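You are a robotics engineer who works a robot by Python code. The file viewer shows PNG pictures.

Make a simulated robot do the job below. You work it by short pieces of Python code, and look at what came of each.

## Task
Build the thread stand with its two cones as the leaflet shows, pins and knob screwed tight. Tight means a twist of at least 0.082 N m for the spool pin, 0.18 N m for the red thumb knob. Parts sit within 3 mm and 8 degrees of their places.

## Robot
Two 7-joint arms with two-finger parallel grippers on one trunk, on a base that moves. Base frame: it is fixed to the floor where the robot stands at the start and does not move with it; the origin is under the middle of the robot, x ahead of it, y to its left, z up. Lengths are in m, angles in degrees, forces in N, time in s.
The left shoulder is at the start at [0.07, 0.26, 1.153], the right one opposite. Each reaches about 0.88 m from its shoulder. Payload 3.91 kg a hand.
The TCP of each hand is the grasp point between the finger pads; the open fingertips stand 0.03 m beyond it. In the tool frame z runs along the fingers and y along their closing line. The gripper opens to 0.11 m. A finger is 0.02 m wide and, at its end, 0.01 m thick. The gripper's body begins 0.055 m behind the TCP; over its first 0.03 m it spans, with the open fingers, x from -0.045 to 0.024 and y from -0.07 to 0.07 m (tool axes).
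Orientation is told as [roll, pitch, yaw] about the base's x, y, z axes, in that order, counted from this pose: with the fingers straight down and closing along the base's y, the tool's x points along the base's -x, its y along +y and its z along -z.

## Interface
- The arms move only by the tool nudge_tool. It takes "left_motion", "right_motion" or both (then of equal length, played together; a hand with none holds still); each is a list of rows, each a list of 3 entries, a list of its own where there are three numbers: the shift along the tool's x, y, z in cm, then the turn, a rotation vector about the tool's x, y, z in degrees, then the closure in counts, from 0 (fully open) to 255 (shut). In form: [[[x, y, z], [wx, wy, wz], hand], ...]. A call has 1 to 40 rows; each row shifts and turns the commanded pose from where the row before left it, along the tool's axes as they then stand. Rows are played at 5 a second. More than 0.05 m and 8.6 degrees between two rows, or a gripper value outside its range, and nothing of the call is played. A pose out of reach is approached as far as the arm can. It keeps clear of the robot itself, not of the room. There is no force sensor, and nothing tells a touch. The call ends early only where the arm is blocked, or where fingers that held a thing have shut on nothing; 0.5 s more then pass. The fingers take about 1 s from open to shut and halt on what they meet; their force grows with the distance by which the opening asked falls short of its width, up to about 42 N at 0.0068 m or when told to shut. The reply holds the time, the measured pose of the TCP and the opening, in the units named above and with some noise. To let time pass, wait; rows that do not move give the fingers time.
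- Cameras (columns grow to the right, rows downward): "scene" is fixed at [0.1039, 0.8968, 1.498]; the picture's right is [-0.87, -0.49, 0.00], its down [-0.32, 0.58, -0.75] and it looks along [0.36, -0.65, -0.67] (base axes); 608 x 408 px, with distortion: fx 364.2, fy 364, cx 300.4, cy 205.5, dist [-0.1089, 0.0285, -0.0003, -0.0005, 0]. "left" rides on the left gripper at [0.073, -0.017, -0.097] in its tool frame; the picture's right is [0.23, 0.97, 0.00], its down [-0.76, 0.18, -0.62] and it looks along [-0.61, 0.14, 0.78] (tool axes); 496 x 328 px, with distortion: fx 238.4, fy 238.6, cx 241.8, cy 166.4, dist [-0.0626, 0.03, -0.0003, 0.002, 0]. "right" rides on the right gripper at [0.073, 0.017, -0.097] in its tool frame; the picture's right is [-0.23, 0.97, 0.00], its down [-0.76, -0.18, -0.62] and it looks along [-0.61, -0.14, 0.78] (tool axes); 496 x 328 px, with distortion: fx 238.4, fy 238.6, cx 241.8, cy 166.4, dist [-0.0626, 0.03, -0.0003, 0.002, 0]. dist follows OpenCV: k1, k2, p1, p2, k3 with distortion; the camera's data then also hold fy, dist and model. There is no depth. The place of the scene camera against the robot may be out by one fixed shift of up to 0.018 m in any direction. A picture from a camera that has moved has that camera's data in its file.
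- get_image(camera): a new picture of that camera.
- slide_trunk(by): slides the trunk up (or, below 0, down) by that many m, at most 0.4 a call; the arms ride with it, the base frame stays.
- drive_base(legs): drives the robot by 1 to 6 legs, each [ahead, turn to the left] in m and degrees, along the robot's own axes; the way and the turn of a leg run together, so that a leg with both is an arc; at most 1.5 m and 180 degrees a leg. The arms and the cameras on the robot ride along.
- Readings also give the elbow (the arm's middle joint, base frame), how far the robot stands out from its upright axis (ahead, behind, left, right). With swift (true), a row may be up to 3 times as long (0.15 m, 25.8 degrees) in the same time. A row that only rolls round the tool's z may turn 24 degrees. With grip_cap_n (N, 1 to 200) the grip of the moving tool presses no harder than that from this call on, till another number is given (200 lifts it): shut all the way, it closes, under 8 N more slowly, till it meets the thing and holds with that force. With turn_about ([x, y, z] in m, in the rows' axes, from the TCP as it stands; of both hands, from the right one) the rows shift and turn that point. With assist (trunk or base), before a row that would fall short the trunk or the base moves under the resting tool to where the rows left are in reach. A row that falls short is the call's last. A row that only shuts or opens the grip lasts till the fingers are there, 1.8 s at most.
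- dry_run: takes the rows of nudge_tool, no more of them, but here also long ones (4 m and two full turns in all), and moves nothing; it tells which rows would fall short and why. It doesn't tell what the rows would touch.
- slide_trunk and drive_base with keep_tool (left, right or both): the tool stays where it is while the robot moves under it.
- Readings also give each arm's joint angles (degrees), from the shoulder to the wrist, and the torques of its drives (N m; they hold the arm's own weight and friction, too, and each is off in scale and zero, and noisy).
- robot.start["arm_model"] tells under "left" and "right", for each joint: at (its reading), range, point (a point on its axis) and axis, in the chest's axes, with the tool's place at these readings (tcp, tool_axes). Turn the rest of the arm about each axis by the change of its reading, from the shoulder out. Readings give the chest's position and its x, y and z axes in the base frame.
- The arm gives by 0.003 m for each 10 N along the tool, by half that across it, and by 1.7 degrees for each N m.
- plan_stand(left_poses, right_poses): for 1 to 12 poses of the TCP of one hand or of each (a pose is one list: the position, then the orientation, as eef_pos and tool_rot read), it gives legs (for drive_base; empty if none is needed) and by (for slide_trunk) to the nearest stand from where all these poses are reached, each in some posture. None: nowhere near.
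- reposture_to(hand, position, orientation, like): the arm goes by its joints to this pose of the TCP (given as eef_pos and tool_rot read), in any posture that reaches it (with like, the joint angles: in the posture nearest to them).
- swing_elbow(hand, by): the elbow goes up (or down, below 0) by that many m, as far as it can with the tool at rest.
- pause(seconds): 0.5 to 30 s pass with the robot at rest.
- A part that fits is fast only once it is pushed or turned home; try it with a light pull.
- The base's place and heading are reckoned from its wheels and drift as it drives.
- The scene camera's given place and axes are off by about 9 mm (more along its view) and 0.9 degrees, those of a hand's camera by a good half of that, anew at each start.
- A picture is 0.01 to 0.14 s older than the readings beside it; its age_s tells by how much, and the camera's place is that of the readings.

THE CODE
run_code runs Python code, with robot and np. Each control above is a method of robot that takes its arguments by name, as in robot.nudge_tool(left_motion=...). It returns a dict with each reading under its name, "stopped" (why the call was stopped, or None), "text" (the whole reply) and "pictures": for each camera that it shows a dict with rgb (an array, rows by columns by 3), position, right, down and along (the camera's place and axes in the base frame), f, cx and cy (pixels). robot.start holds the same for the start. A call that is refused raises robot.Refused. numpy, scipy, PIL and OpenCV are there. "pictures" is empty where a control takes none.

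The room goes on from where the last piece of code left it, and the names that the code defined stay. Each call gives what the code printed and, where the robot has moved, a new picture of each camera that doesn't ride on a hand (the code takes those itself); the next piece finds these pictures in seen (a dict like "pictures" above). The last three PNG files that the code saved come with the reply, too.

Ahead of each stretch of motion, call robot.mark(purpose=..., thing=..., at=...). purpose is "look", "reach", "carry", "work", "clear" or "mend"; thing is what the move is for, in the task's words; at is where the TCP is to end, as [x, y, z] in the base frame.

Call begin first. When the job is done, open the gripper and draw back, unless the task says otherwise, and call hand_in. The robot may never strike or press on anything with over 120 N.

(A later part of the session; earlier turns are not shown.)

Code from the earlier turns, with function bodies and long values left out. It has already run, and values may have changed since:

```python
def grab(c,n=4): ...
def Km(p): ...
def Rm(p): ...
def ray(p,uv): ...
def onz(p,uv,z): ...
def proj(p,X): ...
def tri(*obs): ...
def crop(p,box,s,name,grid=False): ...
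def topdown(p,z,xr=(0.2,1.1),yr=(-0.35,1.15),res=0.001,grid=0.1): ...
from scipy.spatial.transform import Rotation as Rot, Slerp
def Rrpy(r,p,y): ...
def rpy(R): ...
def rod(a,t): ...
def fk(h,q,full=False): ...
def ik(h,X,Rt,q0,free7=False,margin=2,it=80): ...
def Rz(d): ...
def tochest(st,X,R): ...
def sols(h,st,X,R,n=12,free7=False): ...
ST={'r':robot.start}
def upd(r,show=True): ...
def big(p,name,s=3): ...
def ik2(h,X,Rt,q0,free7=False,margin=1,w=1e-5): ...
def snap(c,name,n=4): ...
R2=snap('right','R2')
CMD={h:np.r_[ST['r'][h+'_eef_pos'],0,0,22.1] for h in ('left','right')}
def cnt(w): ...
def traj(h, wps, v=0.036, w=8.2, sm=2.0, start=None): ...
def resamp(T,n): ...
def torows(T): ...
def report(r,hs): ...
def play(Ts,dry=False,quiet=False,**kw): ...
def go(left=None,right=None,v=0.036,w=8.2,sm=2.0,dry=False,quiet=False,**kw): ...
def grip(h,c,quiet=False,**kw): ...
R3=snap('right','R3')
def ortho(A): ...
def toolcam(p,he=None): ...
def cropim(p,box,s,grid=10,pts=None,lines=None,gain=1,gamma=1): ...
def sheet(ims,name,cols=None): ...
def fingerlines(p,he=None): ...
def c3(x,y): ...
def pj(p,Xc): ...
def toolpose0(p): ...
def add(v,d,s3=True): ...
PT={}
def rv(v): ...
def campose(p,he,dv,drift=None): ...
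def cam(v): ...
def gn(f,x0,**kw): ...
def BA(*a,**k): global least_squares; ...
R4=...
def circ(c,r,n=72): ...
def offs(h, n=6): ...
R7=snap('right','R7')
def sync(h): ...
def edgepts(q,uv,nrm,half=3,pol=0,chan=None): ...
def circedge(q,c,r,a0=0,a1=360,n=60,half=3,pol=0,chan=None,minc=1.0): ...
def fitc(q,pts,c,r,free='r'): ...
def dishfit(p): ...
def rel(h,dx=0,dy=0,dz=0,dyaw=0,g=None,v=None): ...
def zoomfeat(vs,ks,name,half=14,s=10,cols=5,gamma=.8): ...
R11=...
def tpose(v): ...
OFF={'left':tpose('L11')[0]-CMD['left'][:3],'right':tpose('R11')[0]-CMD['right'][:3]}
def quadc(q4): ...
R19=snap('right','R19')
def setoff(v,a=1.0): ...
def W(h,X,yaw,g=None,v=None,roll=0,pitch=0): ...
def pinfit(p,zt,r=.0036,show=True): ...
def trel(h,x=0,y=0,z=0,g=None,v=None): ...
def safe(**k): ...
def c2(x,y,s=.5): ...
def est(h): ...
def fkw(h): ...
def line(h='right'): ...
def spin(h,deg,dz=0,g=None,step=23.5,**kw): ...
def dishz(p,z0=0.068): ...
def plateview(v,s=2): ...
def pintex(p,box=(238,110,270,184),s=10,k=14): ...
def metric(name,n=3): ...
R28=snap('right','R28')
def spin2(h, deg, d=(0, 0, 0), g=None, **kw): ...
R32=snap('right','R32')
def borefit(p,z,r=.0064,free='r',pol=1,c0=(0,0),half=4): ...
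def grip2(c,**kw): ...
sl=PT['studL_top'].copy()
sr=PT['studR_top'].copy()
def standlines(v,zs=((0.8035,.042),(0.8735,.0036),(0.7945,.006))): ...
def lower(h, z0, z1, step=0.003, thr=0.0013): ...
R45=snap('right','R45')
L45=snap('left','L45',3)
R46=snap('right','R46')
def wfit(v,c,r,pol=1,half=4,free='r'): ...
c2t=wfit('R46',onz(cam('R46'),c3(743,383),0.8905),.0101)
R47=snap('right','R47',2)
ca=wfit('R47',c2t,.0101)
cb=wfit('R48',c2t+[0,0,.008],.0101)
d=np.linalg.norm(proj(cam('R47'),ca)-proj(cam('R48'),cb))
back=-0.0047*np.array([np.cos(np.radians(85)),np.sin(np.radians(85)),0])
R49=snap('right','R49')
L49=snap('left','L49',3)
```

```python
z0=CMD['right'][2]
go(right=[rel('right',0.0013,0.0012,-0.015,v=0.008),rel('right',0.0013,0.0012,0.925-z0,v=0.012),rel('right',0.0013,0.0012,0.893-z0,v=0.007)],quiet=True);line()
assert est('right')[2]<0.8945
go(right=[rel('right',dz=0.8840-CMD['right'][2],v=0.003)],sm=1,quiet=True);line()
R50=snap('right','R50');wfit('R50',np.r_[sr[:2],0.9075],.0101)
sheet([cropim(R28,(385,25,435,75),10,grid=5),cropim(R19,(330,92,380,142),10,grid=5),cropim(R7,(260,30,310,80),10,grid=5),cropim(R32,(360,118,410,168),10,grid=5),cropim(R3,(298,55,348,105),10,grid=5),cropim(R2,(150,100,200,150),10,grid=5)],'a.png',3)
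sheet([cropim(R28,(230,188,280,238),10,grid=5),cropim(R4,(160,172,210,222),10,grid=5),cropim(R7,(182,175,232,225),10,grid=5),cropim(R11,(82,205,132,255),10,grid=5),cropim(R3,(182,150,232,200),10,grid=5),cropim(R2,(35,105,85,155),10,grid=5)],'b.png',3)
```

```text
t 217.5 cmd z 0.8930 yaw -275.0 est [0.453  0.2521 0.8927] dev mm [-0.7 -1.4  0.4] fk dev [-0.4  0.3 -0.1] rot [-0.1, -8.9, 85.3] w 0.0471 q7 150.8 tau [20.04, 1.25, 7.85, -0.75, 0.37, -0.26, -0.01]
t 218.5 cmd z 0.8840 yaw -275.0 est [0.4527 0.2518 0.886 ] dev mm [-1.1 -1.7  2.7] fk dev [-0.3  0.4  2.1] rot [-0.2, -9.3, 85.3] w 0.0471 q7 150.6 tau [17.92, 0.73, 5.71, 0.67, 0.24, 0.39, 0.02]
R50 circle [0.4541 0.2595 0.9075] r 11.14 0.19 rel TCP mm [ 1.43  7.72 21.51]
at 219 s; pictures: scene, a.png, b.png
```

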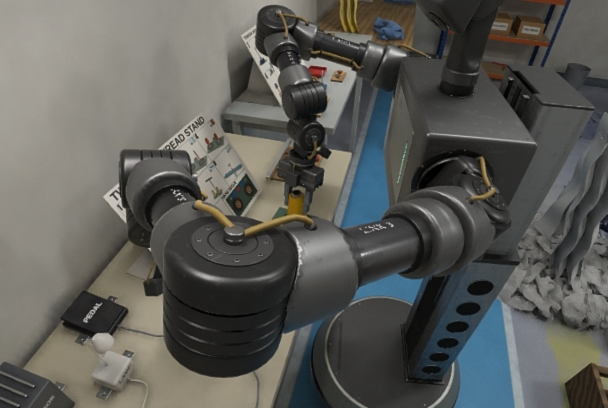

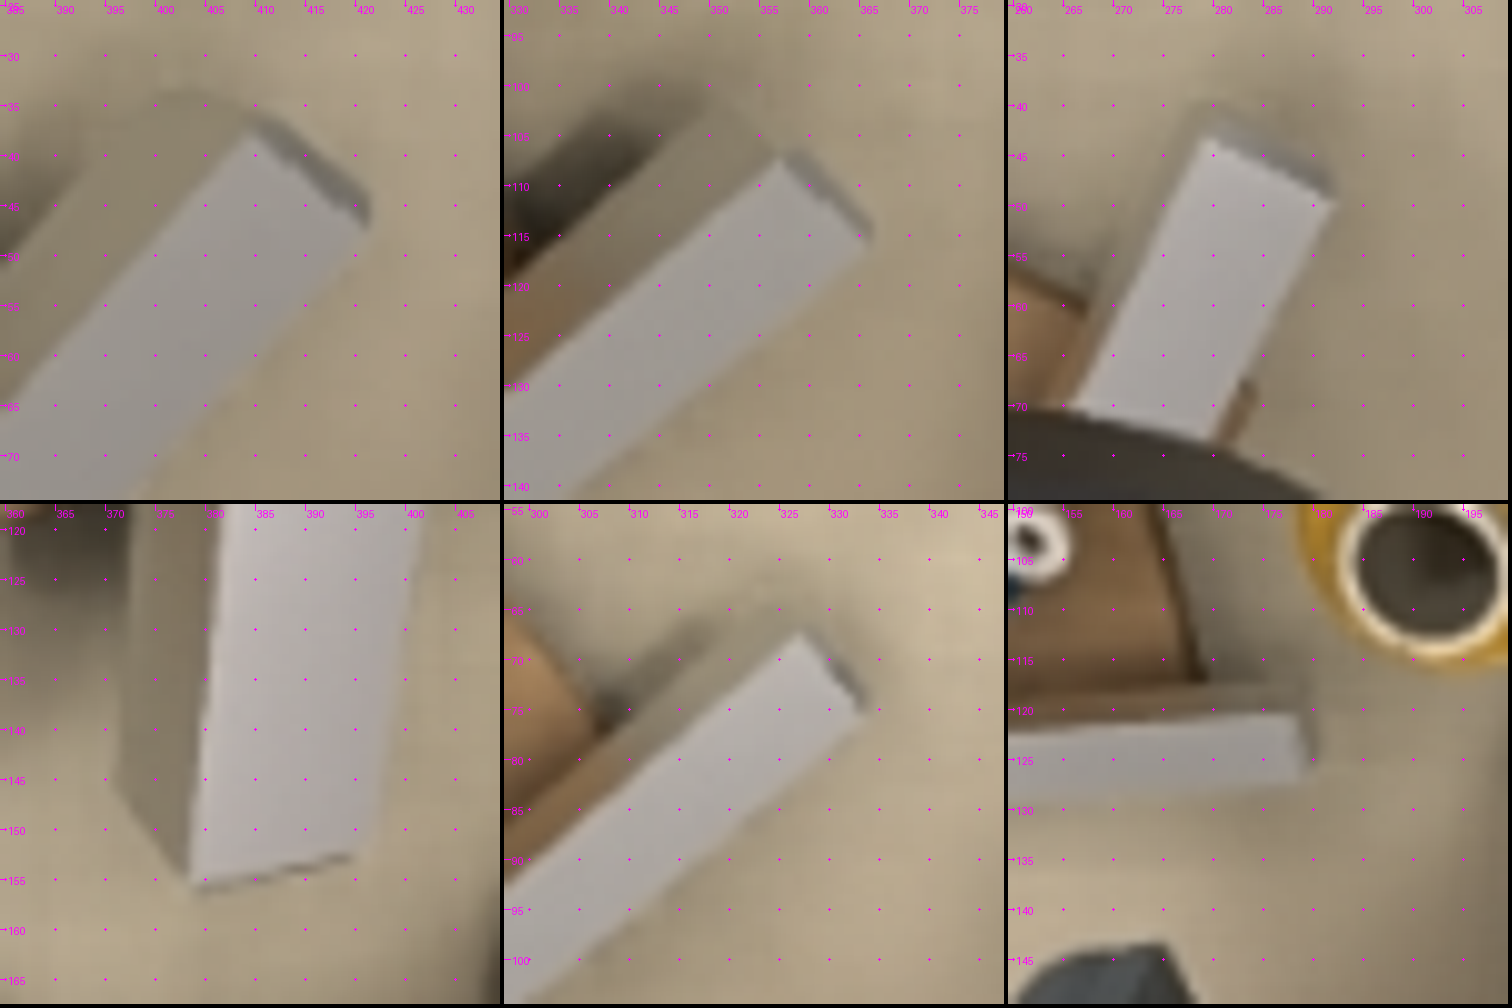

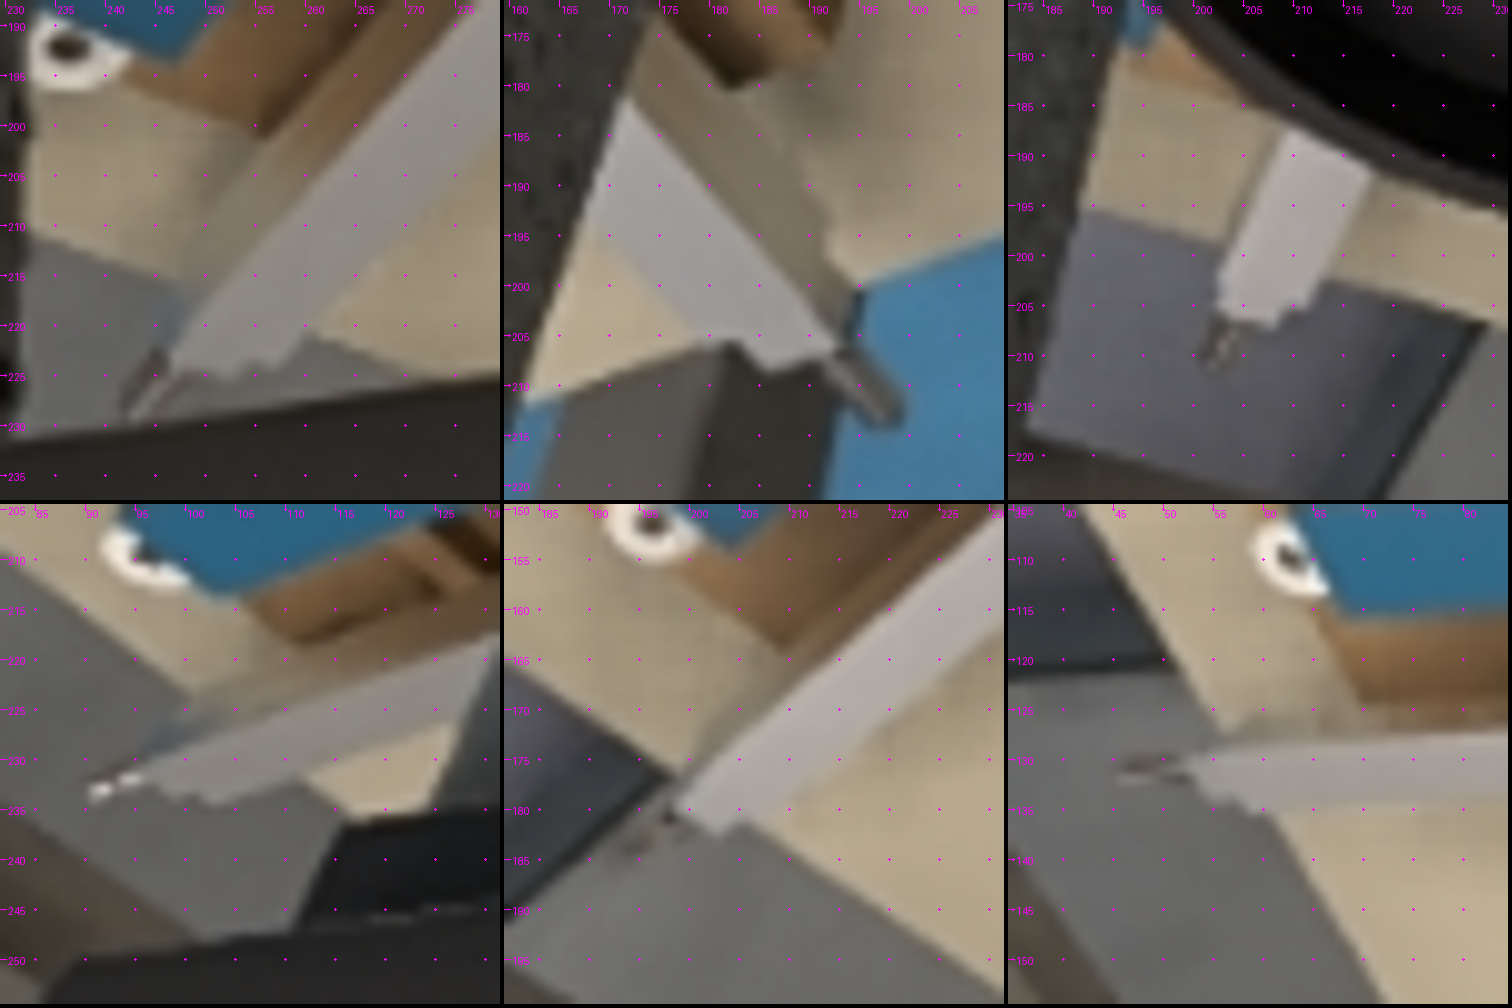

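```python
for v,a_,b_ in [('R28',(409.3,37.3),(421.5,47.8)),('R19',(357,107),(366.3,116.3)),('R7',(279.3,42.7),(292.3,49.7)),('R32',(396.3,151.7),(378.2,155.5)),('R3',(326.7,67.2),(333.7,75.5)),('R2',(177.7,120.3),(179.3,127))]: add(v,dict(mA=a_,mB=b_),False)
for v,a_ in [('R28',(242.8,228.2)),('R4',(197.5,212.7)),('R7',(202,209.8)),('R11',(90.5,233)),('R3',(193.3,184)),('R2',(45.5,131))]: add(v,dict(mtip=a_+(.7,)),False)
BA(show=['mA','mB','mtip','socket'])
m0=(PT['mA']+PT['mB'])/2-[0,0,.007];md=PT['mtip']-m0;print(m0,md,np.linalg.norm(md),np.degrees(np.arctan2(md[1],md[0])),np.linalg.norm(PT['mA']-PT['mB']))
md[2]=0;md/=np.linalg.norm(md)
def boxlines(q,o,ax,e1,e2,s0,s1,h1,h2=None):
    h2=h2 or h1;Ls=[];cs=[(1,1),(1,-1),(-1,-1),(-1,1),(1,1)]
    for s_ in(s0,s1): Ls.append(np.array([o+ax*s_+i*h1*e1+j*h2*e2 for i,j in cs]))
    for i,j in cs[:4]: Ls.append(np.array([o+ax*s_+i*h1*e1+j*h2*e2 for s_ in np.linspace(s0,s1,20)]))
    out=[]
    for X in Ls:
        Xc=(X-q['position'])@Rm(q).T;X=X[np.linalg.norm(Xc[:,:2],axis=1)<1.5*Xc[:,2]]
        if len(X)>1:out.append(proj(q,X))
    return out
def mastlines(q,o,ax,e1,L=.25):
    e2=np.cross(ax,e1);return boxlines(q,o,ax,e1,e2,0,L,.007)+boxlines(q,o,ax,e1,e2,L,L+.009,.005)
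ez=np.array([0,0,1.])
sheet([cropim(cam(v),b,s_,grid=0,lines=mastlines(cam(v),m0,md,ez,.248)) for v,b,s_ in (('R4',(160,172,210,222),12),('R7',(182,175,232,225),12),('R28',(230,188,280,238),12),('R4',(0,0,200,200),3),('R28',(235,20,435,220),3),('R32',(290,0,490,200),3))],'a.png',3)
print('plate yaw',np.degrees(np.arctan2(*(PT['studL_top']-PT['studR_top'])[[1,0]]))-90)
st=(0.102,0.1785,22.15,1.1525);so_=PT['socket']
myaw=np.degrees(np.arctan2(-md[1],-md[0]));print('pick yaw',myaw)
q0=ST['r']['right_joint angles']
for th in (30,35):
    x,r_=tochest(st,m0+md*.17,Rrpy(0,-th,myaw));q,e=ik2('right',x,r_,q0,True);print('pick',th,round(e,4),np.round(q))
    for az in (8,98,188,278):
        for z in (1.06,0.97):
            x,r_=tochest(st,[so_[0],so_[1],z],Rrpy(0,90-th,az+180));q,e=ik2('right',x,r_,q0,True);print('  ',az,z,round(e,4),np.round(q),np.round(fk('right',q,True)[2][[3,5]],2).tolist())
```

```text
rms 0.543255868383898 HE L [ 3.5  5.1 -4.8 -4.1 -2.1 -0.2] R [ 5.8 -6.4 -0.1 -0.4  3.8 -6.5] sd [0.2 0.2 0.5 1.1 1.5 1.4 0.2 0.2 0.5 0.7 1.1 0.8] geo [ 0.0095  0.0301  0.0232 -0.0631  0.0248  0.0453] drift [ 0.0013 -0.0002 -0.0008]
socket [0.4981 0.3291 0.8241] [0.3 0.3 0.7]
mA [0.6255 0.1222 0.8092] [0.4 0.3 0.8]
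mB [0.6393 0.1253 0.8095] [0.4 0.3 0.8]
mtip [ 0.6909 -0.1329  0.8022] [0.7 1.  1.1]
  res L0 holderR_top [1.8 1.2]
  res R3 mtip [1.2 0.5]
[0.6324 0.1238 0.8024] [ 0.0585 -0.2566 -0.0001] 0.2632243080617839 -77.16013644533976 0.014089648749666122
plate yaw 8.074690645894407
pick yaw 102.83986355466024
pick 30 0.0 [ 100.   70. -130.  102.  -39.   20.   43.]
   8 1.06 0.0315 [ 142.  -22. -109.  131.  -83.   -5.   71.] [[0.29, -0.09, 0.26], [0.28, 0.01, 0.03]]
   8 0.97 0.0683 [ 128.  -22. -117.  129.  -83.  -16.   72.] [[0.35, -0.09, 0.2], [0.31, -0.0, -0.04]]
   98 1.06 0.0 [101.  38. -94. 135. -30. -14. 288.] [[0.38, -0.47, 0.06], [0.38, -0.17, 0.0]]
   98 0.97 0.0 [ 85.  38. -96. 133. -24. -21. 272.] [[0.39, -0.47, -0.03], [0.38, -0.17, -0.09]]
   188 1.06 0.0 [ 113.    0. -119.   76.  -64.   89.  183.] [[0.42, -0.23, 0.13], [0.58, -0.05, 0.0]]
   188 0.97 0.0 [ 103.   -1. -120.   73.  -67.   81.  177.] [[0.44, -0.23, 0.07], [0.58, -0.05, -0.09]]
   278 1.06 0.1199 [ 135.  -22. -125.  100.  -83.   57.  101.] [[0.32, -0.1, 0.23], [0.42, 0.04, 0.04]]
   278 0.97 0.1174 [ 121.  -22. -127.   97.  -83.   49.  107.] [[0.37, -0.1, 0.16], [0.43, 0.04, -0.04]]
pick 35 0.0 [  99.   71. -130.  101.  -36.   25.   41.]
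   8 1.06 0.0134 [ 141.  -22. -108.  130.  -83.   -3.   70.] [[0.29, -0.09, 0.26], [0.28, 0.02, 0.03]]
   8 0.97 0.0491 [ 127.  -22. -116.  129.  -83.  -14.   71.] [[0.35, -0.09, 0.19], [0.31, 0.0, -0.04]]
   98 1.06 0.0 [104.  36. -93. 134. -35. -11. 293.] [[0.39, -0.46, 0.08], [0.39, -0.16, 0.02]]
   98 0.97 0.0 [ 90.  36. -97. 133. -30. -20. 278.] [[0.4, -0.46, -0.01], [0.39, -0.16, -0.07]]
   188 1.06 0.0 [ 113.    0. -116.   76.  -71.   84.  179.] [[0.42, -0.23, 0.14], [0.57, -0.05, 0.02]]
   188 0.97 0.0 [ 102.   -0. -113.   73.  -75.   73.  175.] [[0.44, -0.23, 0.06], [0.57, -0.05, -0.07]]
   278 1.06 0.1006 [ 135.  -22. -125.   98.  -83.   57.  100.] [[0.32, -0.09, 0.23], [0.42, 0.05, 0.04]]
   278 0.97 0.098 [ 121.  -22. -126.   95.  -83.   48.  107.] [[0.37, -0.1, 0.16], [0.44, 0.05, -0.04]]
at 219 s; pictures: a.png
```

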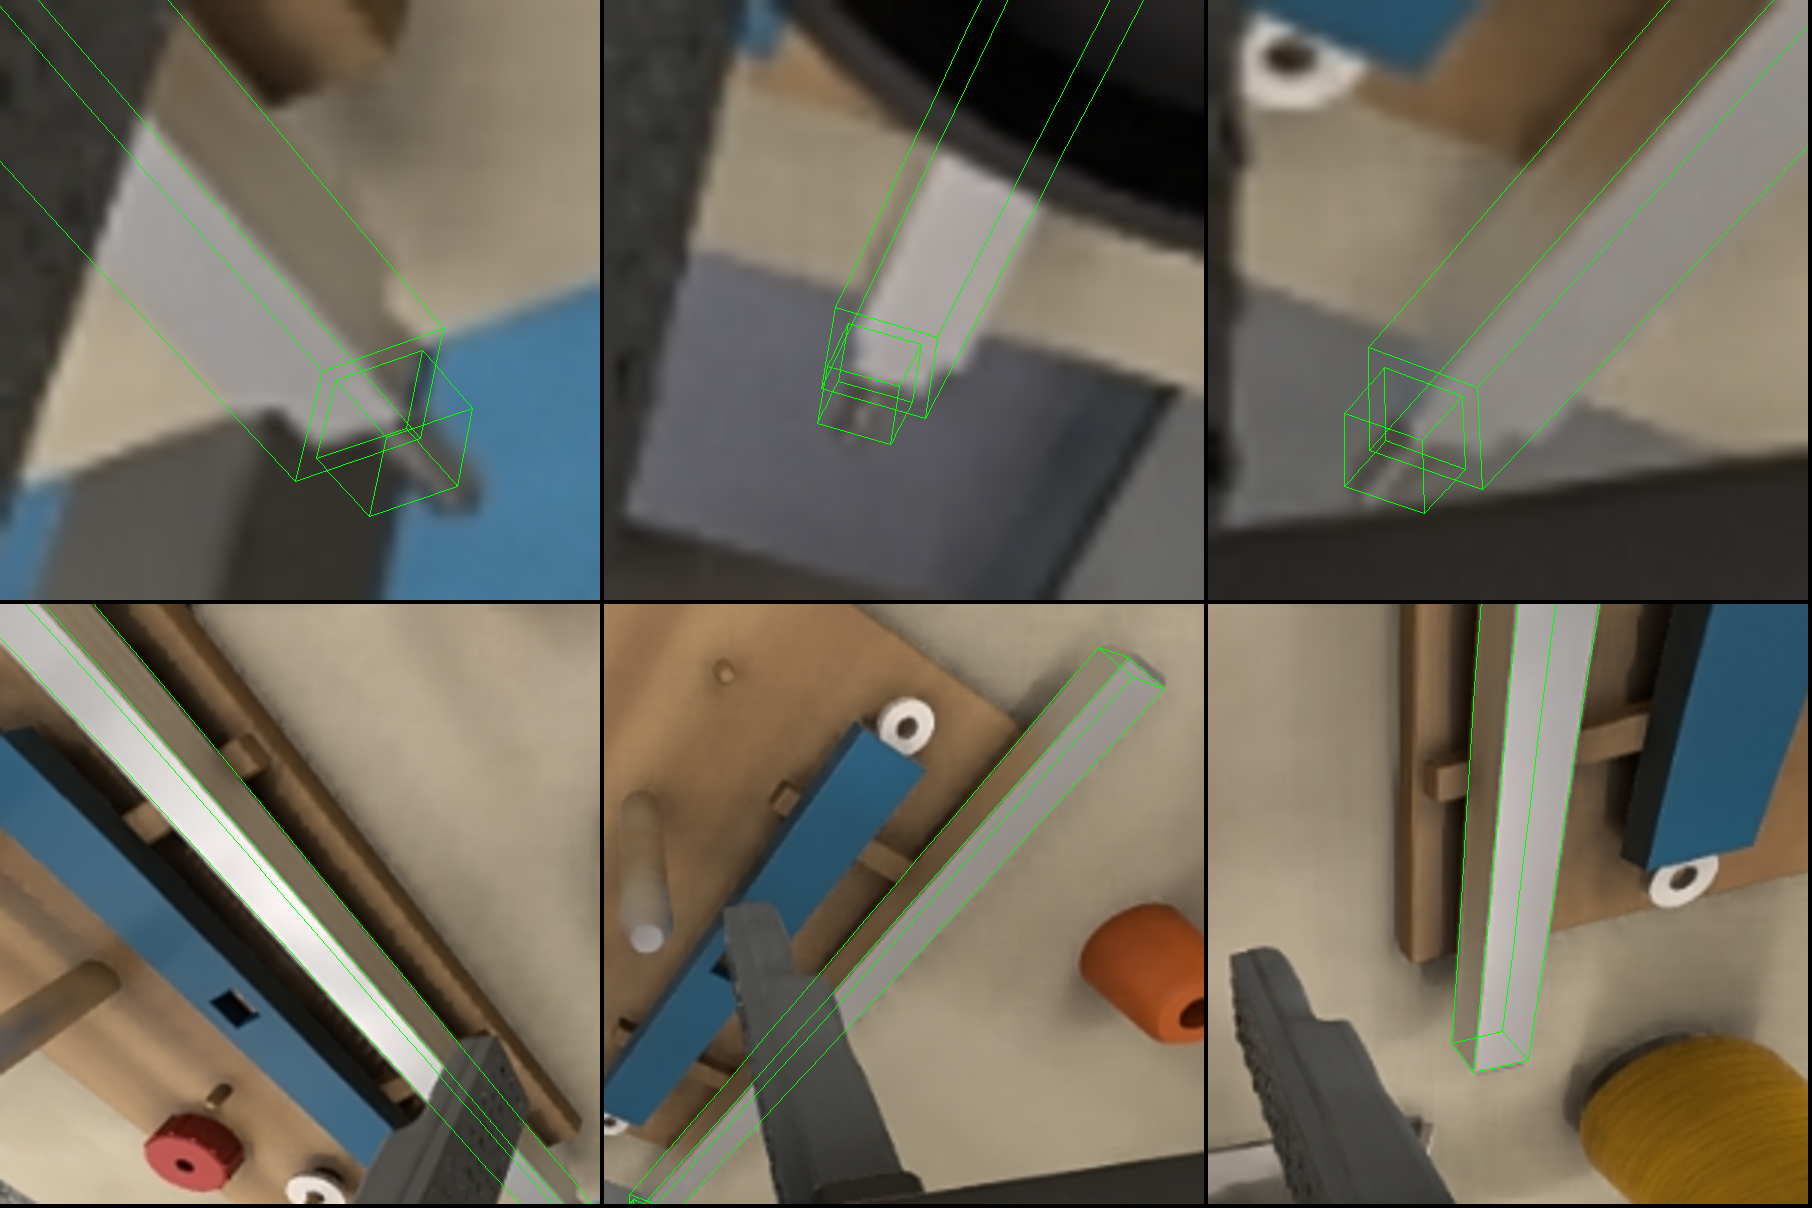

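```python
for v,uv in (('R4',c3(243,150)),('R4',c3(400,487)),('R28',c3(985,318)),('R28',c3(810,532))): print('rail s',(onz(cam(v),uv,0.795)-m0)@md)
md=Rz(-77.0)@[1.,0,0]
robot.mark(purpose='clear',thing='yellow cone',at=[sr[0],sr[1],0.96])
go(right=[rel('right',dz=0.002,g=cnt(0.049))],sm=0.5,quiet=True)
grip('right',cnt(0.066),quiet=True)
CMD['right'][5]+=0.3;CMD['right'][:3]+=[0.0016,0.0008,-0.0005];OFF['right']=np.zeros(3)
DG=0.127;Rp=Rrpy(0,-30,-257);gp=m0+md*DG-Rp[:,2]*0.02;print(gp)
robot.mark(purpose='reach',thing='mast',at=list(gp))
safe(right=[rel('right',dz=0.075,dy=-0.006),W('right',gp+[-0.04,0.02,0.14],-259,cnt(0.035),pitch=-26),W('right',gp+[0,0,0.06],-257,cnt(0.026),pitch=-30),W('right',gp+[0,0,0.03],-257,None,0.015,pitch=-30)])
R51=snap('right','R51')
cropim(cam('R51'),(100,0,420,240),5,grid=20,lines=mastlines(cam('R51'),m0,md,ez,.237)).save('a.png')
```

```text
rail s 0.07347004828906936
rail s 0.17470441782218726
rail s 0.0736393858627593
rail s 0.1730846486839725
[ 0.6632 -0.0097  0.8197]
17 rows: every row is in reach
t 223.9 stopped None
right cmd [   0.6632   -0.0097    0.8497    0.      -30.     -257.    ] err mm [-0.7 -1.7 -0.8] deg [ 0.1 -0.1 -0.1] w 0.0261 
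   q [103.9, 70.6, -123.9, 109.4, -46.5, 17.9, 49.4] tau [15.7, -3.5, 9.36, -0.12, 0.99, 0.15, 0.06] chest z 1.1514
at 224 s; pictures: scene, a.png
```

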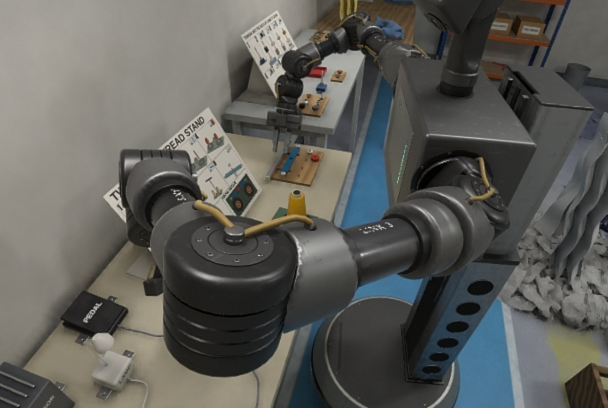

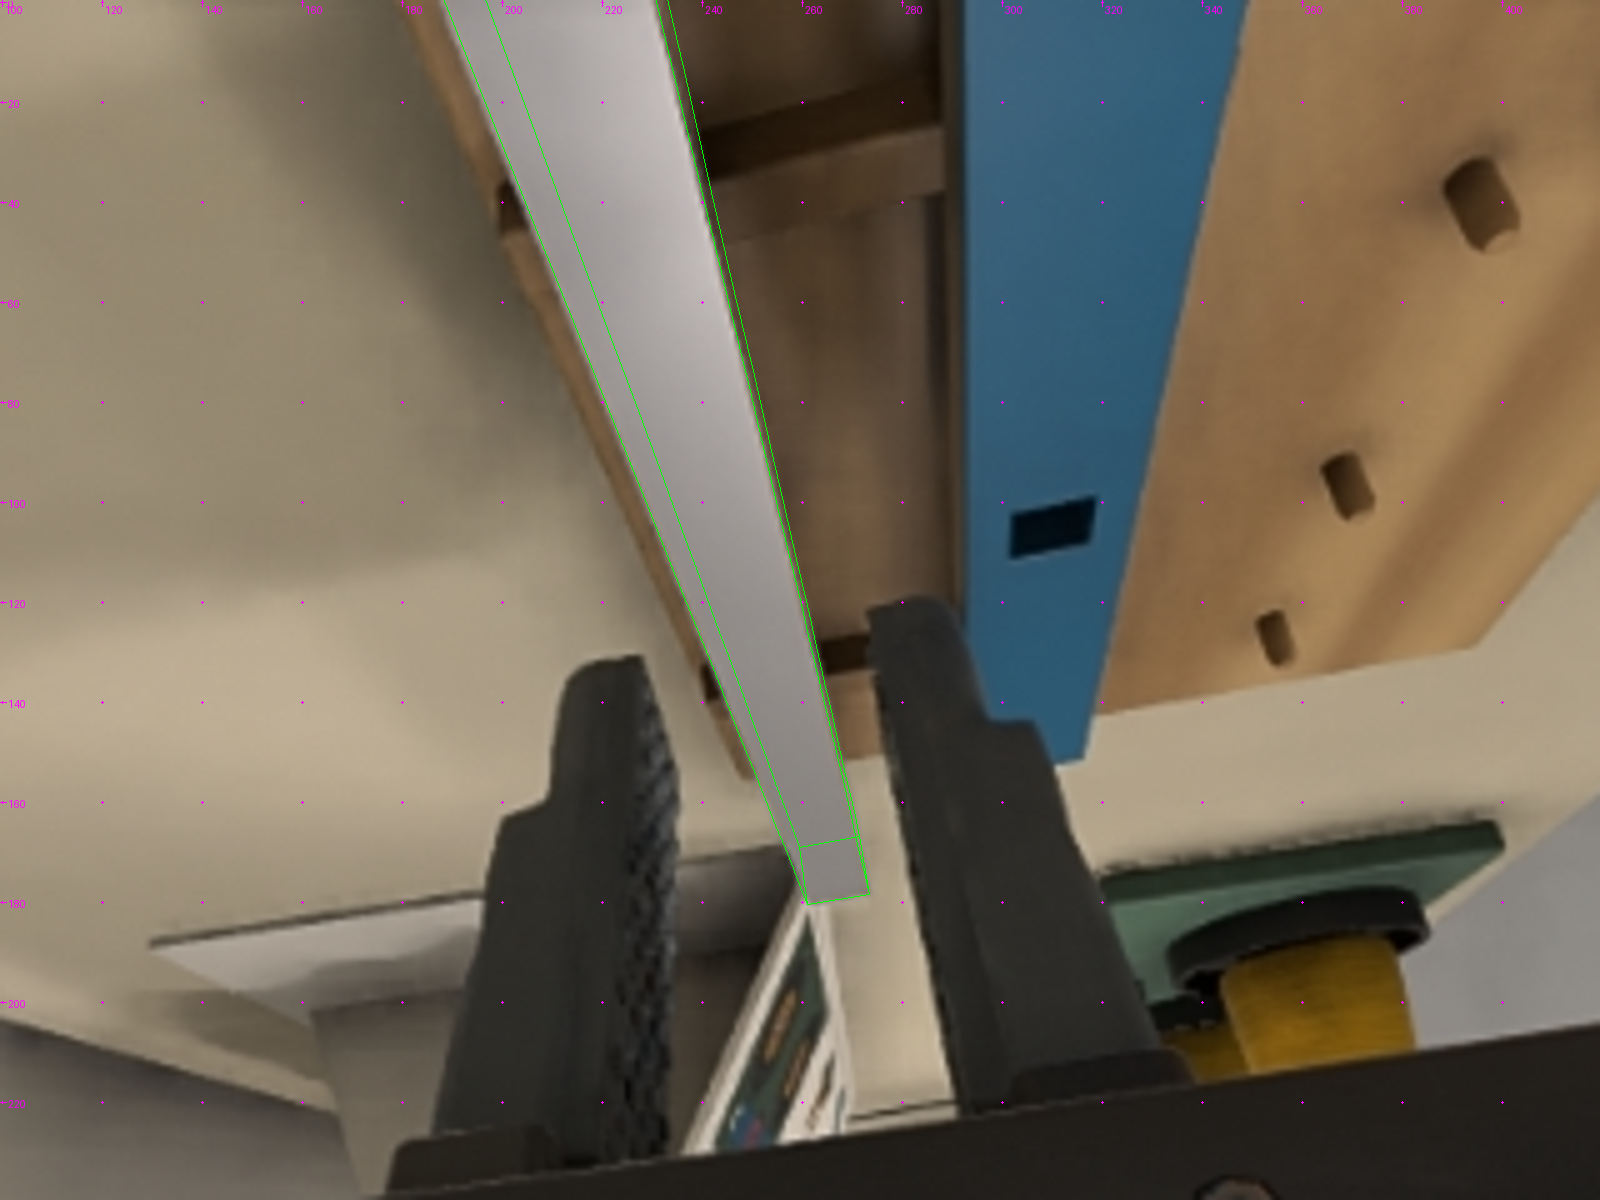

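```python
add('R51',dict(mA=(273.2,178.2,.3),mB=(261,180.3,.3),arm_hole=tuple(quadc([(301.5,102),(319,98.7),(317.3,108),(301.5,111.3)]))+(.3,)),False)
BA(show=['mA','mB','arm_hole']);setoff('R51')
go(right=[W('right',gp+[0,0,.02],-257,None,0.008,pitch=-30),W('right',gp+[0,0,.0005],-257,cnt(0.024),0.01,pitch=-30)],quiet=True);line()
R52=snap('right','R52',2)
grip('right',255)
R53=snap('right','R53',2)
robot.mark(purpose='carry',thing='mast',at=[0.5005,0.312,0.934])
go(right=[rel('right',dz=0.008)],v=0.008,quiet=True);line()
R54=snap('right','R54',3)
X,R=tpose('R53');mo=R.T@(m0-X);ma=R.T@md;me=R.T@ez;print(mo,ma,me)
sheet([cropim(p,(235,150,305,235),8,grid=5,lines=mastlines(toolcam(p),mo,ma,me,.237)) for p in (R52,R53,R54)],'a.png')
def slerpwps(Pts,R0_,R1_,f,n=24,rollsign=-1):
    rvv=Rot.from_matrix(R0_.T@R1_).as_rotvec()
    if np.sign(rvv[2])!=rollsign: rvv=rvv*(1-2*np.pi/np.linalg.norm(rvv))
    out=[];prev=CMD['right'][5]
    for t in np.linspace(0,1,n+1)[1:]:
        e=rpy(R0_@rv(rvv*t));e[2]+=360*np.round((prev-e[2])/360);prev=e[2]
        out.append([np.interp(t,f,np.array(Pts)[:,j]) for j in range(3)]+list(e))
    return out
Ri=Rrpy(0,60,-81.9);so_=PT['socket'];hov=np.r_[so_[:2],0.845]-Ri@mo;print(hov)
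p0=CMD['right'][:3]+[0,0,0.05]
wm=[list(p0)+[0,-30,-257]]+slerpwps([p0,[0.65,0.02,0.97],[0.60,0.12,1.02],hov+[0.02,-0.04,0.02]],Rp,Ri,[0,.25,.65,1])
wm.append(list(hov+[0.018,0.002,0])+wm[-1][3:6]+[None,0.015])
T=traj('right',wm,w=9.5);print(len(T),max(np.linalg.norm(r[1]) for r in torows(T)))
for t_ in T[::2]:
    R=Rrpy(*t_[3:6]);print(np.round(t_[:6],3),'foot',np.round(t_[:3]+R@mo,3),'top',np.round(t_[:3]+R@(mo+ma*.263),3))
play({'right':T},dry=True);
```

```text
rms 0.5407006635012185 HE L [ 3.5  5.1 -4.9 -4.1 -2.1 -0.2] R [ 5.8 -6.4 -0.2 -0.3  3.7 -6.5] sd [0.2 0.2 0.5 1.1 1.5 1.4 0.2 0.2 0.5 0.7 1.1 0.8] geo [ 0.0095  0.03    0.0232 -0.0631  0.0249  0.0453] drift [ 0.0013 -0.0002 -0.0008]
arm_hole [ 0.6211 -0.0052  0.8058] [0.3 0.3 0.6]
mA [0.6256 0.1223 0.8091] [0.3 0.3 0.6]
mB [0.6393 0.1254 0.8093] [0.3 0.3 0.6]
  res L0 holderR_top [1.9 1.2]
  res R3 mtip [1.2 0.5]
OFF [-0.88 -1.89 -1.08] rot err [ 0.02 -0.04 -0.15]
t 225.4 cmd z 0.8213 yaw -257.0 est [ 0.6643 -0.0085  0.8216] dev mm [1.1 1.2 1.5] fk dev [-2.2 -0.6  1.8] rot [-0.3, -30.1, 103.0] w 0.0261 q7 47.9 tau [15.68, -2.23, 9.0, -0.03, 1.0, 0.14, -0.04]
t 226.4 stopped None
right cmd [   0.6641   -0.0078    0.8213    0.      -30.     -257.    ] err mm [ 0.2 -1.3  0.3] deg [ 0.1 -0.1 -0.1] w 0.0133 
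   q [99.3, 69.2, -124.2, 107.5, -42.7, 16.4, 48.0] tau [16.66, -2.87, 9.52, 0.23, 1.12, 0.31, -0.01] chest z 1.1514
t 227.7 cmd z 0.8293 yaw -257.0 est [ 0.6632 -0.0082  0.8311] dev mm [0.  1.5 2.9] fk dev [-2.2 -1.5  3. ] rot [-0.2, -30.1, 103.0] w 0.0133 q7 48.4 tau [15.59, -3.22, 9.71, -0.04, 1.1, 0.33, -0.03]
[-0.1084  0.0011  0.085 ] [ 0.8661 -0.0021 -0.4999] [-0.4999 -0.0023 -0.8661]
[0.4997 0.3097 0.9814]
33 8.933541163530844
[   0.664   -0.008    0.829    0.     -30.    -257.   ] foot [0.632 0.125 0.81 ] top [ 0.692 -0.131  0.81 ]
[   0.664   -0.007    0.861   -0.422  -29.958 -256.422] foot [0.631 0.125 0.842] top [ 0.693 -0.131  0.842]
[   0.661   -0.001    0.9     -8.032  -28.84  -245.945] foot [0.615 0.127 0.878] top [ 0.706 -0.12   0.883]
[   0.657    0.007    0.928  -18.167  -25.416 -231.599] foot [0.594 0.127 0.901] top [ 0.723 -0.101  0.917]
[   0.652    0.017    0.958  -27.425  -19.411 -217.527] foot [0.574 0.125 0.923] top [ 0.738 -0.078  0.957]
[   0.642    0.035    0.978  -35.305  -10.687 -203.79 ] foot [0.552 0.128 0.929] top [ 0.745 -0.04   0.992]
[   0.63     0.06     0.99   -41.099    0.256 -190.747] foot [0.534 0.135 0.925] top [0.741 0.008 1.025]
[   0.617    0.086    1.003  -44.387   12.386 -178.382] foot [0.523 0.142 0.919] top [0.728 0.056 1.06 ]
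[   0.604    0.111    1.015  -44.986   24.874 -165.901] foot [0.519 0.151 0.914] top [0.704 0.102 1.094]
[   0.587    0.145    1.017  -42.552   36.492 -152.699] foot [0.517 0.172 0.901] top [0.669 0.151 1.115]
[   0.568    0.18     1.013  -37.013   45.924 -138.629] foot [0.515 0.201 0.887] top [0.629 0.196 1.124]
[   0.552    0.209    1.009  -29.03    52.614 -124.041] foot [0.515 0.227 0.877] top [0.594 0.23  1.128]
[   0.539    0.233    1.006  -19.47    56.812 -109.258] foot [0.516 0.25  0.871] top [0.564 0.255 1.13 ]
[  0.528   0.253   1.003  -9.141  59.1   -94.521] foot [0.517 0.271 0.867] top [0.538 0.275 1.129]
[  0.52    0.274   0.999  -0.765  59.936 -82.952] foot [0.518 0.293 0.863] top [0.519 0.293 1.126]
[  0.518   0.299   0.987  -0.     60.    -81.9  ] foot [0.517 0.319 0.851] top [0.516 0.318 1.114]
[  0.518   0.312   0.981  -0.     60.    -81.9  ] foot [0.516 0.331 0.845] top [0.516 0.331 1.108]
32 rows: every row is in reach
at 228 s; pictures: scene, a.png
```

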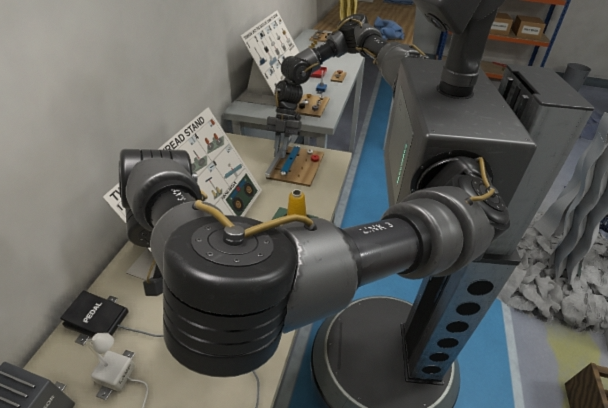

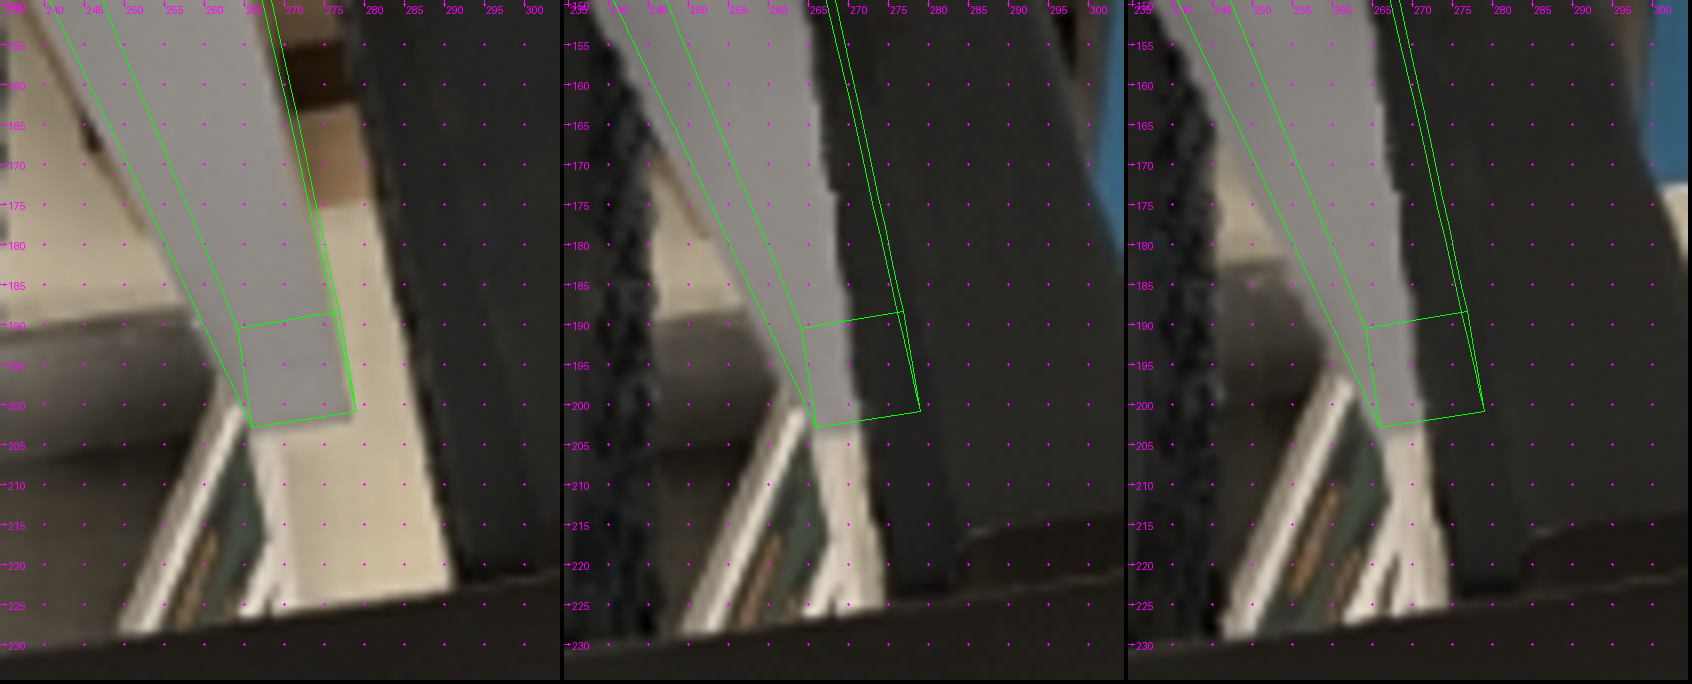

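```python
OFF['right']=np.zeros(3)
wm[-1][0]-=0.002;wm[-1][2]-=0.008
T=traj('right',wm,w=8.9);print(len(T),max(np.linalg.norm(r[1]) for r in torows(T)))
play({'right':T});line()
R55=snap('right','R55',6);L55=snap('left','L55',6)
eu=Rz(8.1)@[1.,0,0];ev=Rz(98.1)@[1.,0,0]
def socklines(q): return boxlines(q,so_,ez,eu,ev,0,0,.0075)[:1]+boxlines(q,so_,ez,eu,ev,-.032,0,.015)
def mastw(v):
    X,R=tpose(v);return X+R@mo,R@ma,R@me
sheet([cropim(R55,(235,165,290,235),12,grid=5,gamma=.7),cropim(R55,(235,165,290,235),12,grid=5,gamma=.7,lines=mastlines(toolcam(R55),mo,ma,me,.237)+socklines(cam('R55')))],'a.png')
sheet([cropim(L55,(205,140,260,215),12,grid=5,gamma=.7),cropim(L55,(205,140,260,215),12,grid=5,gamma=.7,lines=mastlines(cam('L55'),*mastw('R55'),.237)+socklines(cam('L55')))],'b.png')
big(R55,'c.png')
```

```text
34 8.624797141318746
t 235.2 stopped None
right cmd [  0.5157   0.3117   0.9734  -0.      60.     -81.9   ] err mm [-1.5  0.4  0.4] deg [ 0.  -0.   0.1] w 0.0133 
   q [94.4, 40.6, -108.8, 132.6, -14.9, -16.5, -90.0] tau [19.91, -0.36, 10.04, 0.68, 2.33, -0.05, -0.03] chest z 1.1523
t 235.2 cmd z 0.9734 yaw -81.9 est [0.5148 0.3115 0.9733] dev mm [-1.  -0.2 -0.1] fk dev [-2.9  0.   0.2] rot [0.0, 60.0, -81.8] w 0.0133 q7 -90.0 tau [19.91, -0.36, 10.04, 0.68, 2.33, -0.05, -0.03]
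at 235 s; pictures: scene, a.png, b.png, c.png
```

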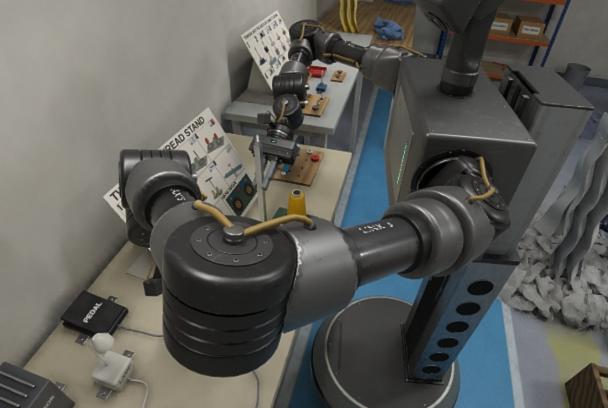

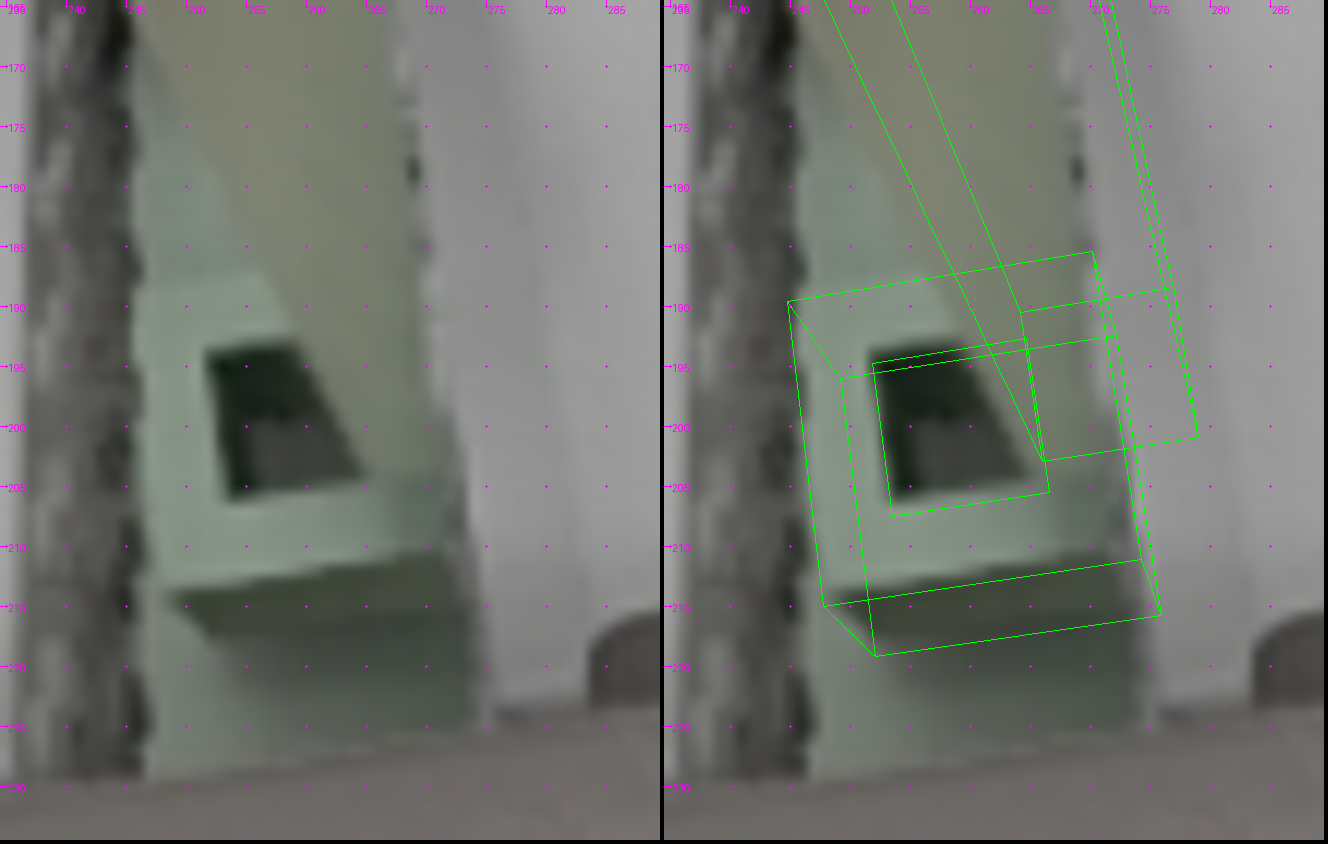

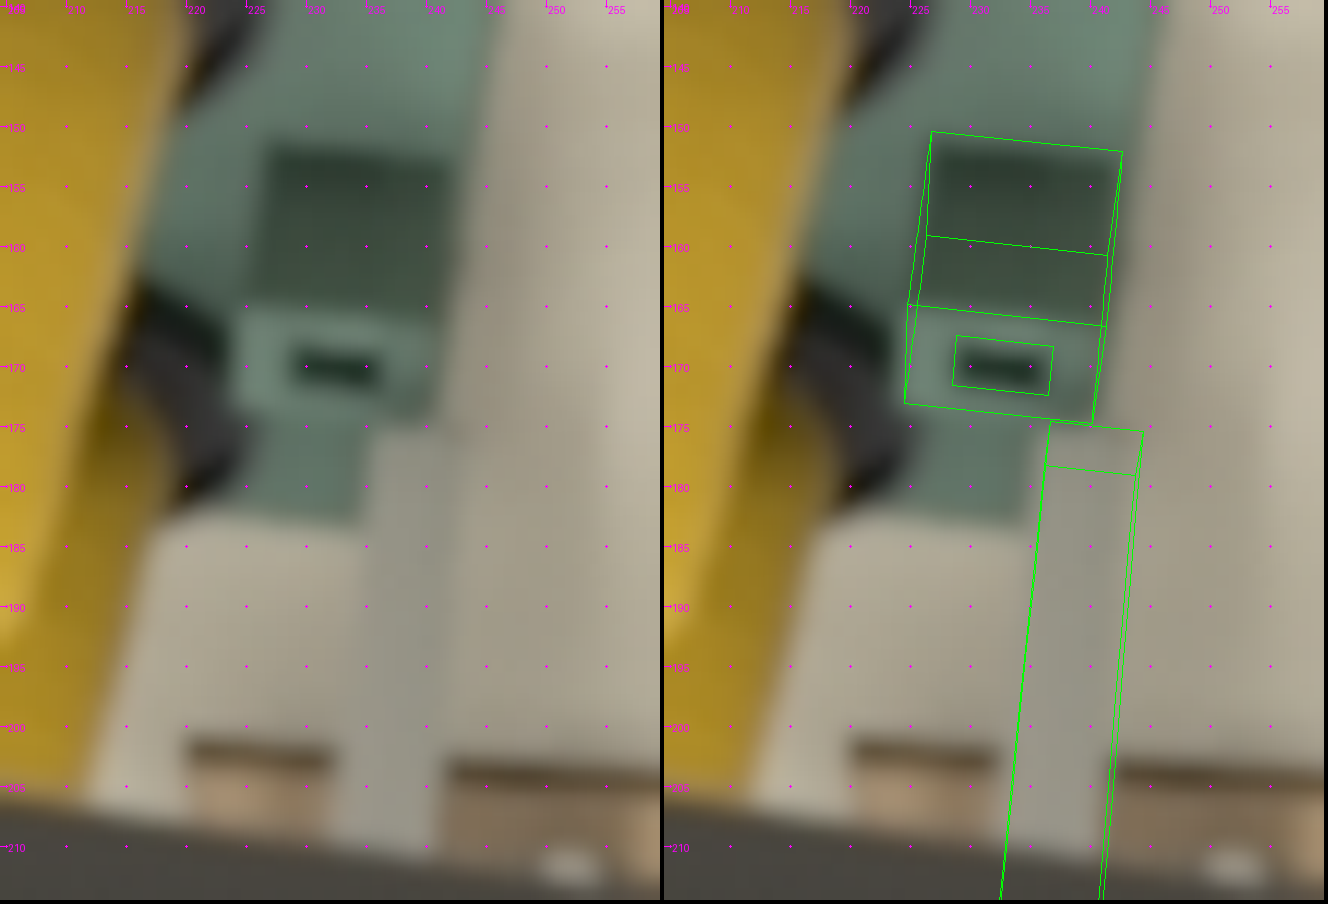

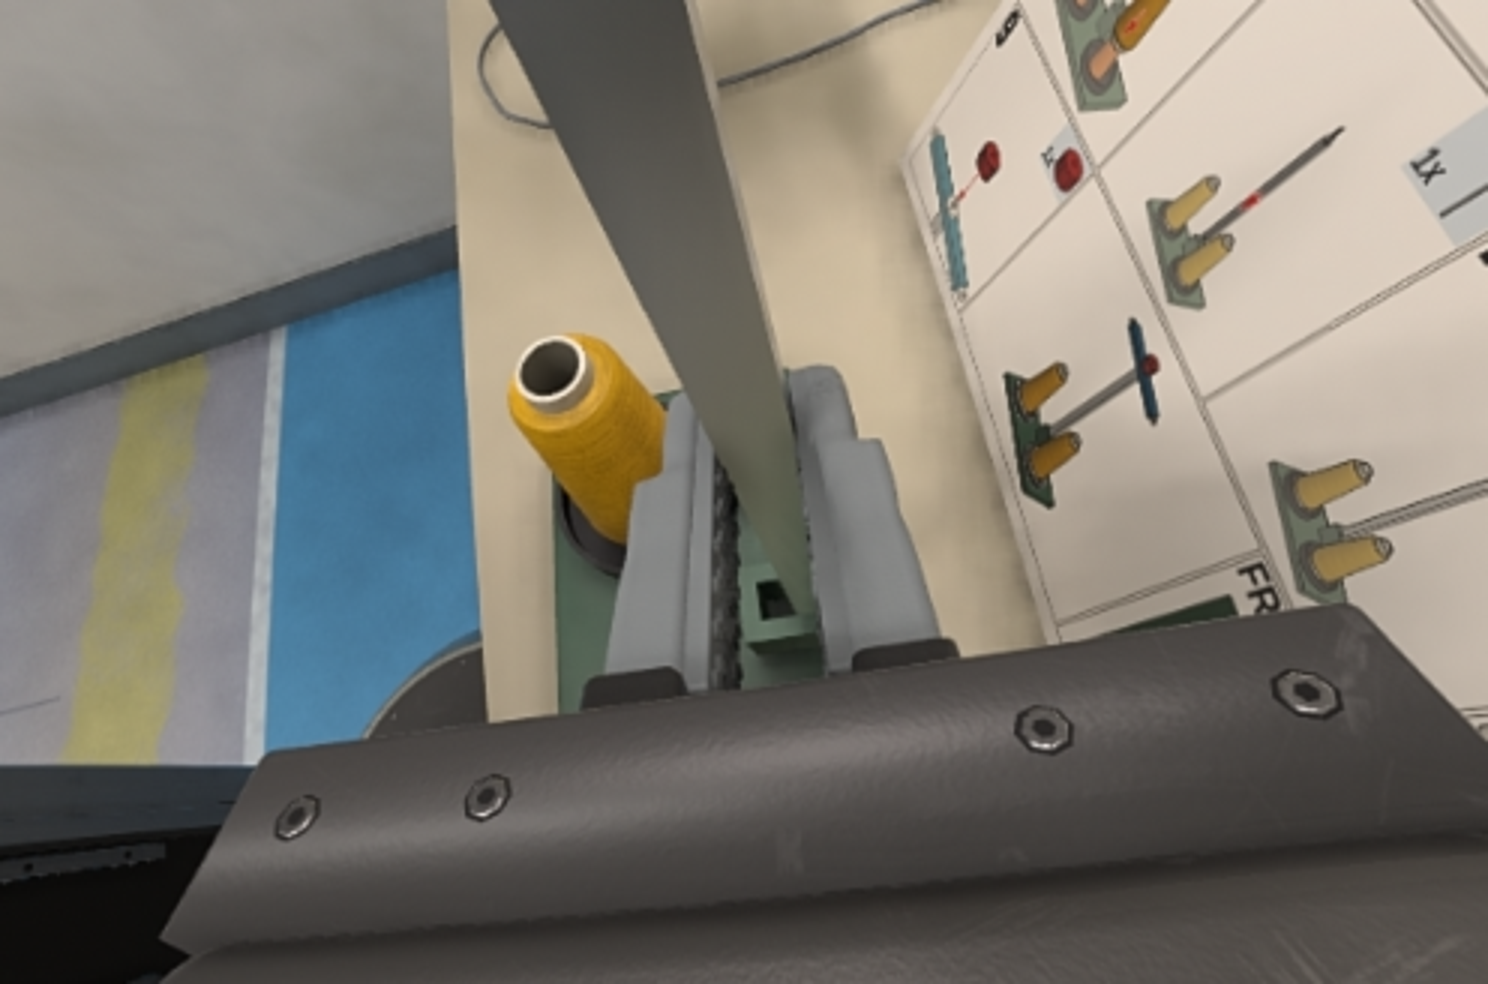

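```python
q=cam('R55');o_,a_,e_=mastw('R55')
mc=onz(q,(264.8,203.7),o_[2]);sc=onz(q,(253.5,206.4),so_[2]);sc2=onz(q,(251.4,193.4),so_[2])
print(o_,a_,'mast centre',mc+.007*(eu+ev),'socket centre',(sc+sc2)/2+.0074*eu,np.linalg.norm(sc-sc2))
d=((sc+sc2)/2+.0074*eu)-(mc+.007*(eu+ev));print(d)
X,R=tpose('R55');mo=R.T@(mc+.007*(eu+ev)-X);print(mo)
go(right=[rel('right',d[0],d[1],-0.004,v=0.006),rel('right',d[0],d[1],d[2]+0.0045,v=0.002)],quiet=True);line()
R56=snap('right','R56',6);L56=snap('left','L56',6)
sheet([cropim(R56,(245,175,290,225),16,grid=5,gamma=.7),cropim(R56,(245,175,290,225),16,grid=5,gamma=.7,lines=mastlines(toolcam(R56),mo-ma*.0045,ma,me,.237)[:1]+socklines(cam('R56'))[:1])],'a.png')
sheet([cropim(L56,(210,145,255,200),14,grid=5,gamma=.7),cropim(L56,(210,145,255,200),14,grid=5,gamma=.7,lines=mastlines(cam('L56'),so_,ez,eu,.237))],'b.png')
```

```text
[0.5131 0.3309 0.8369] [-0.0023  0.0001  1.    ] mast centre [0.5118 0.3301 0.8369] socket centre [0.4977 0.3306 0.8242] 0.015423772349261634
[-0.0141  0.0004 -0.0127]
[-0.1087 -0.0004  0.0846]
t 236.7 cmd z 0.9653 yaw -81.9 est [0.4998 0.3125 0.9663] dev mm [-1.9  0.4  1. ] fk dev [-2.9 -0.7  0.2] rot [-0.1, 59.9, -81.9] w 0.0133 q7 -90.7 tau [19.78, 0.79, 9.89, 0.79, 2.27, -0.04, -0.03]
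at 237 s; pictures: scene, a.png, b.png
```

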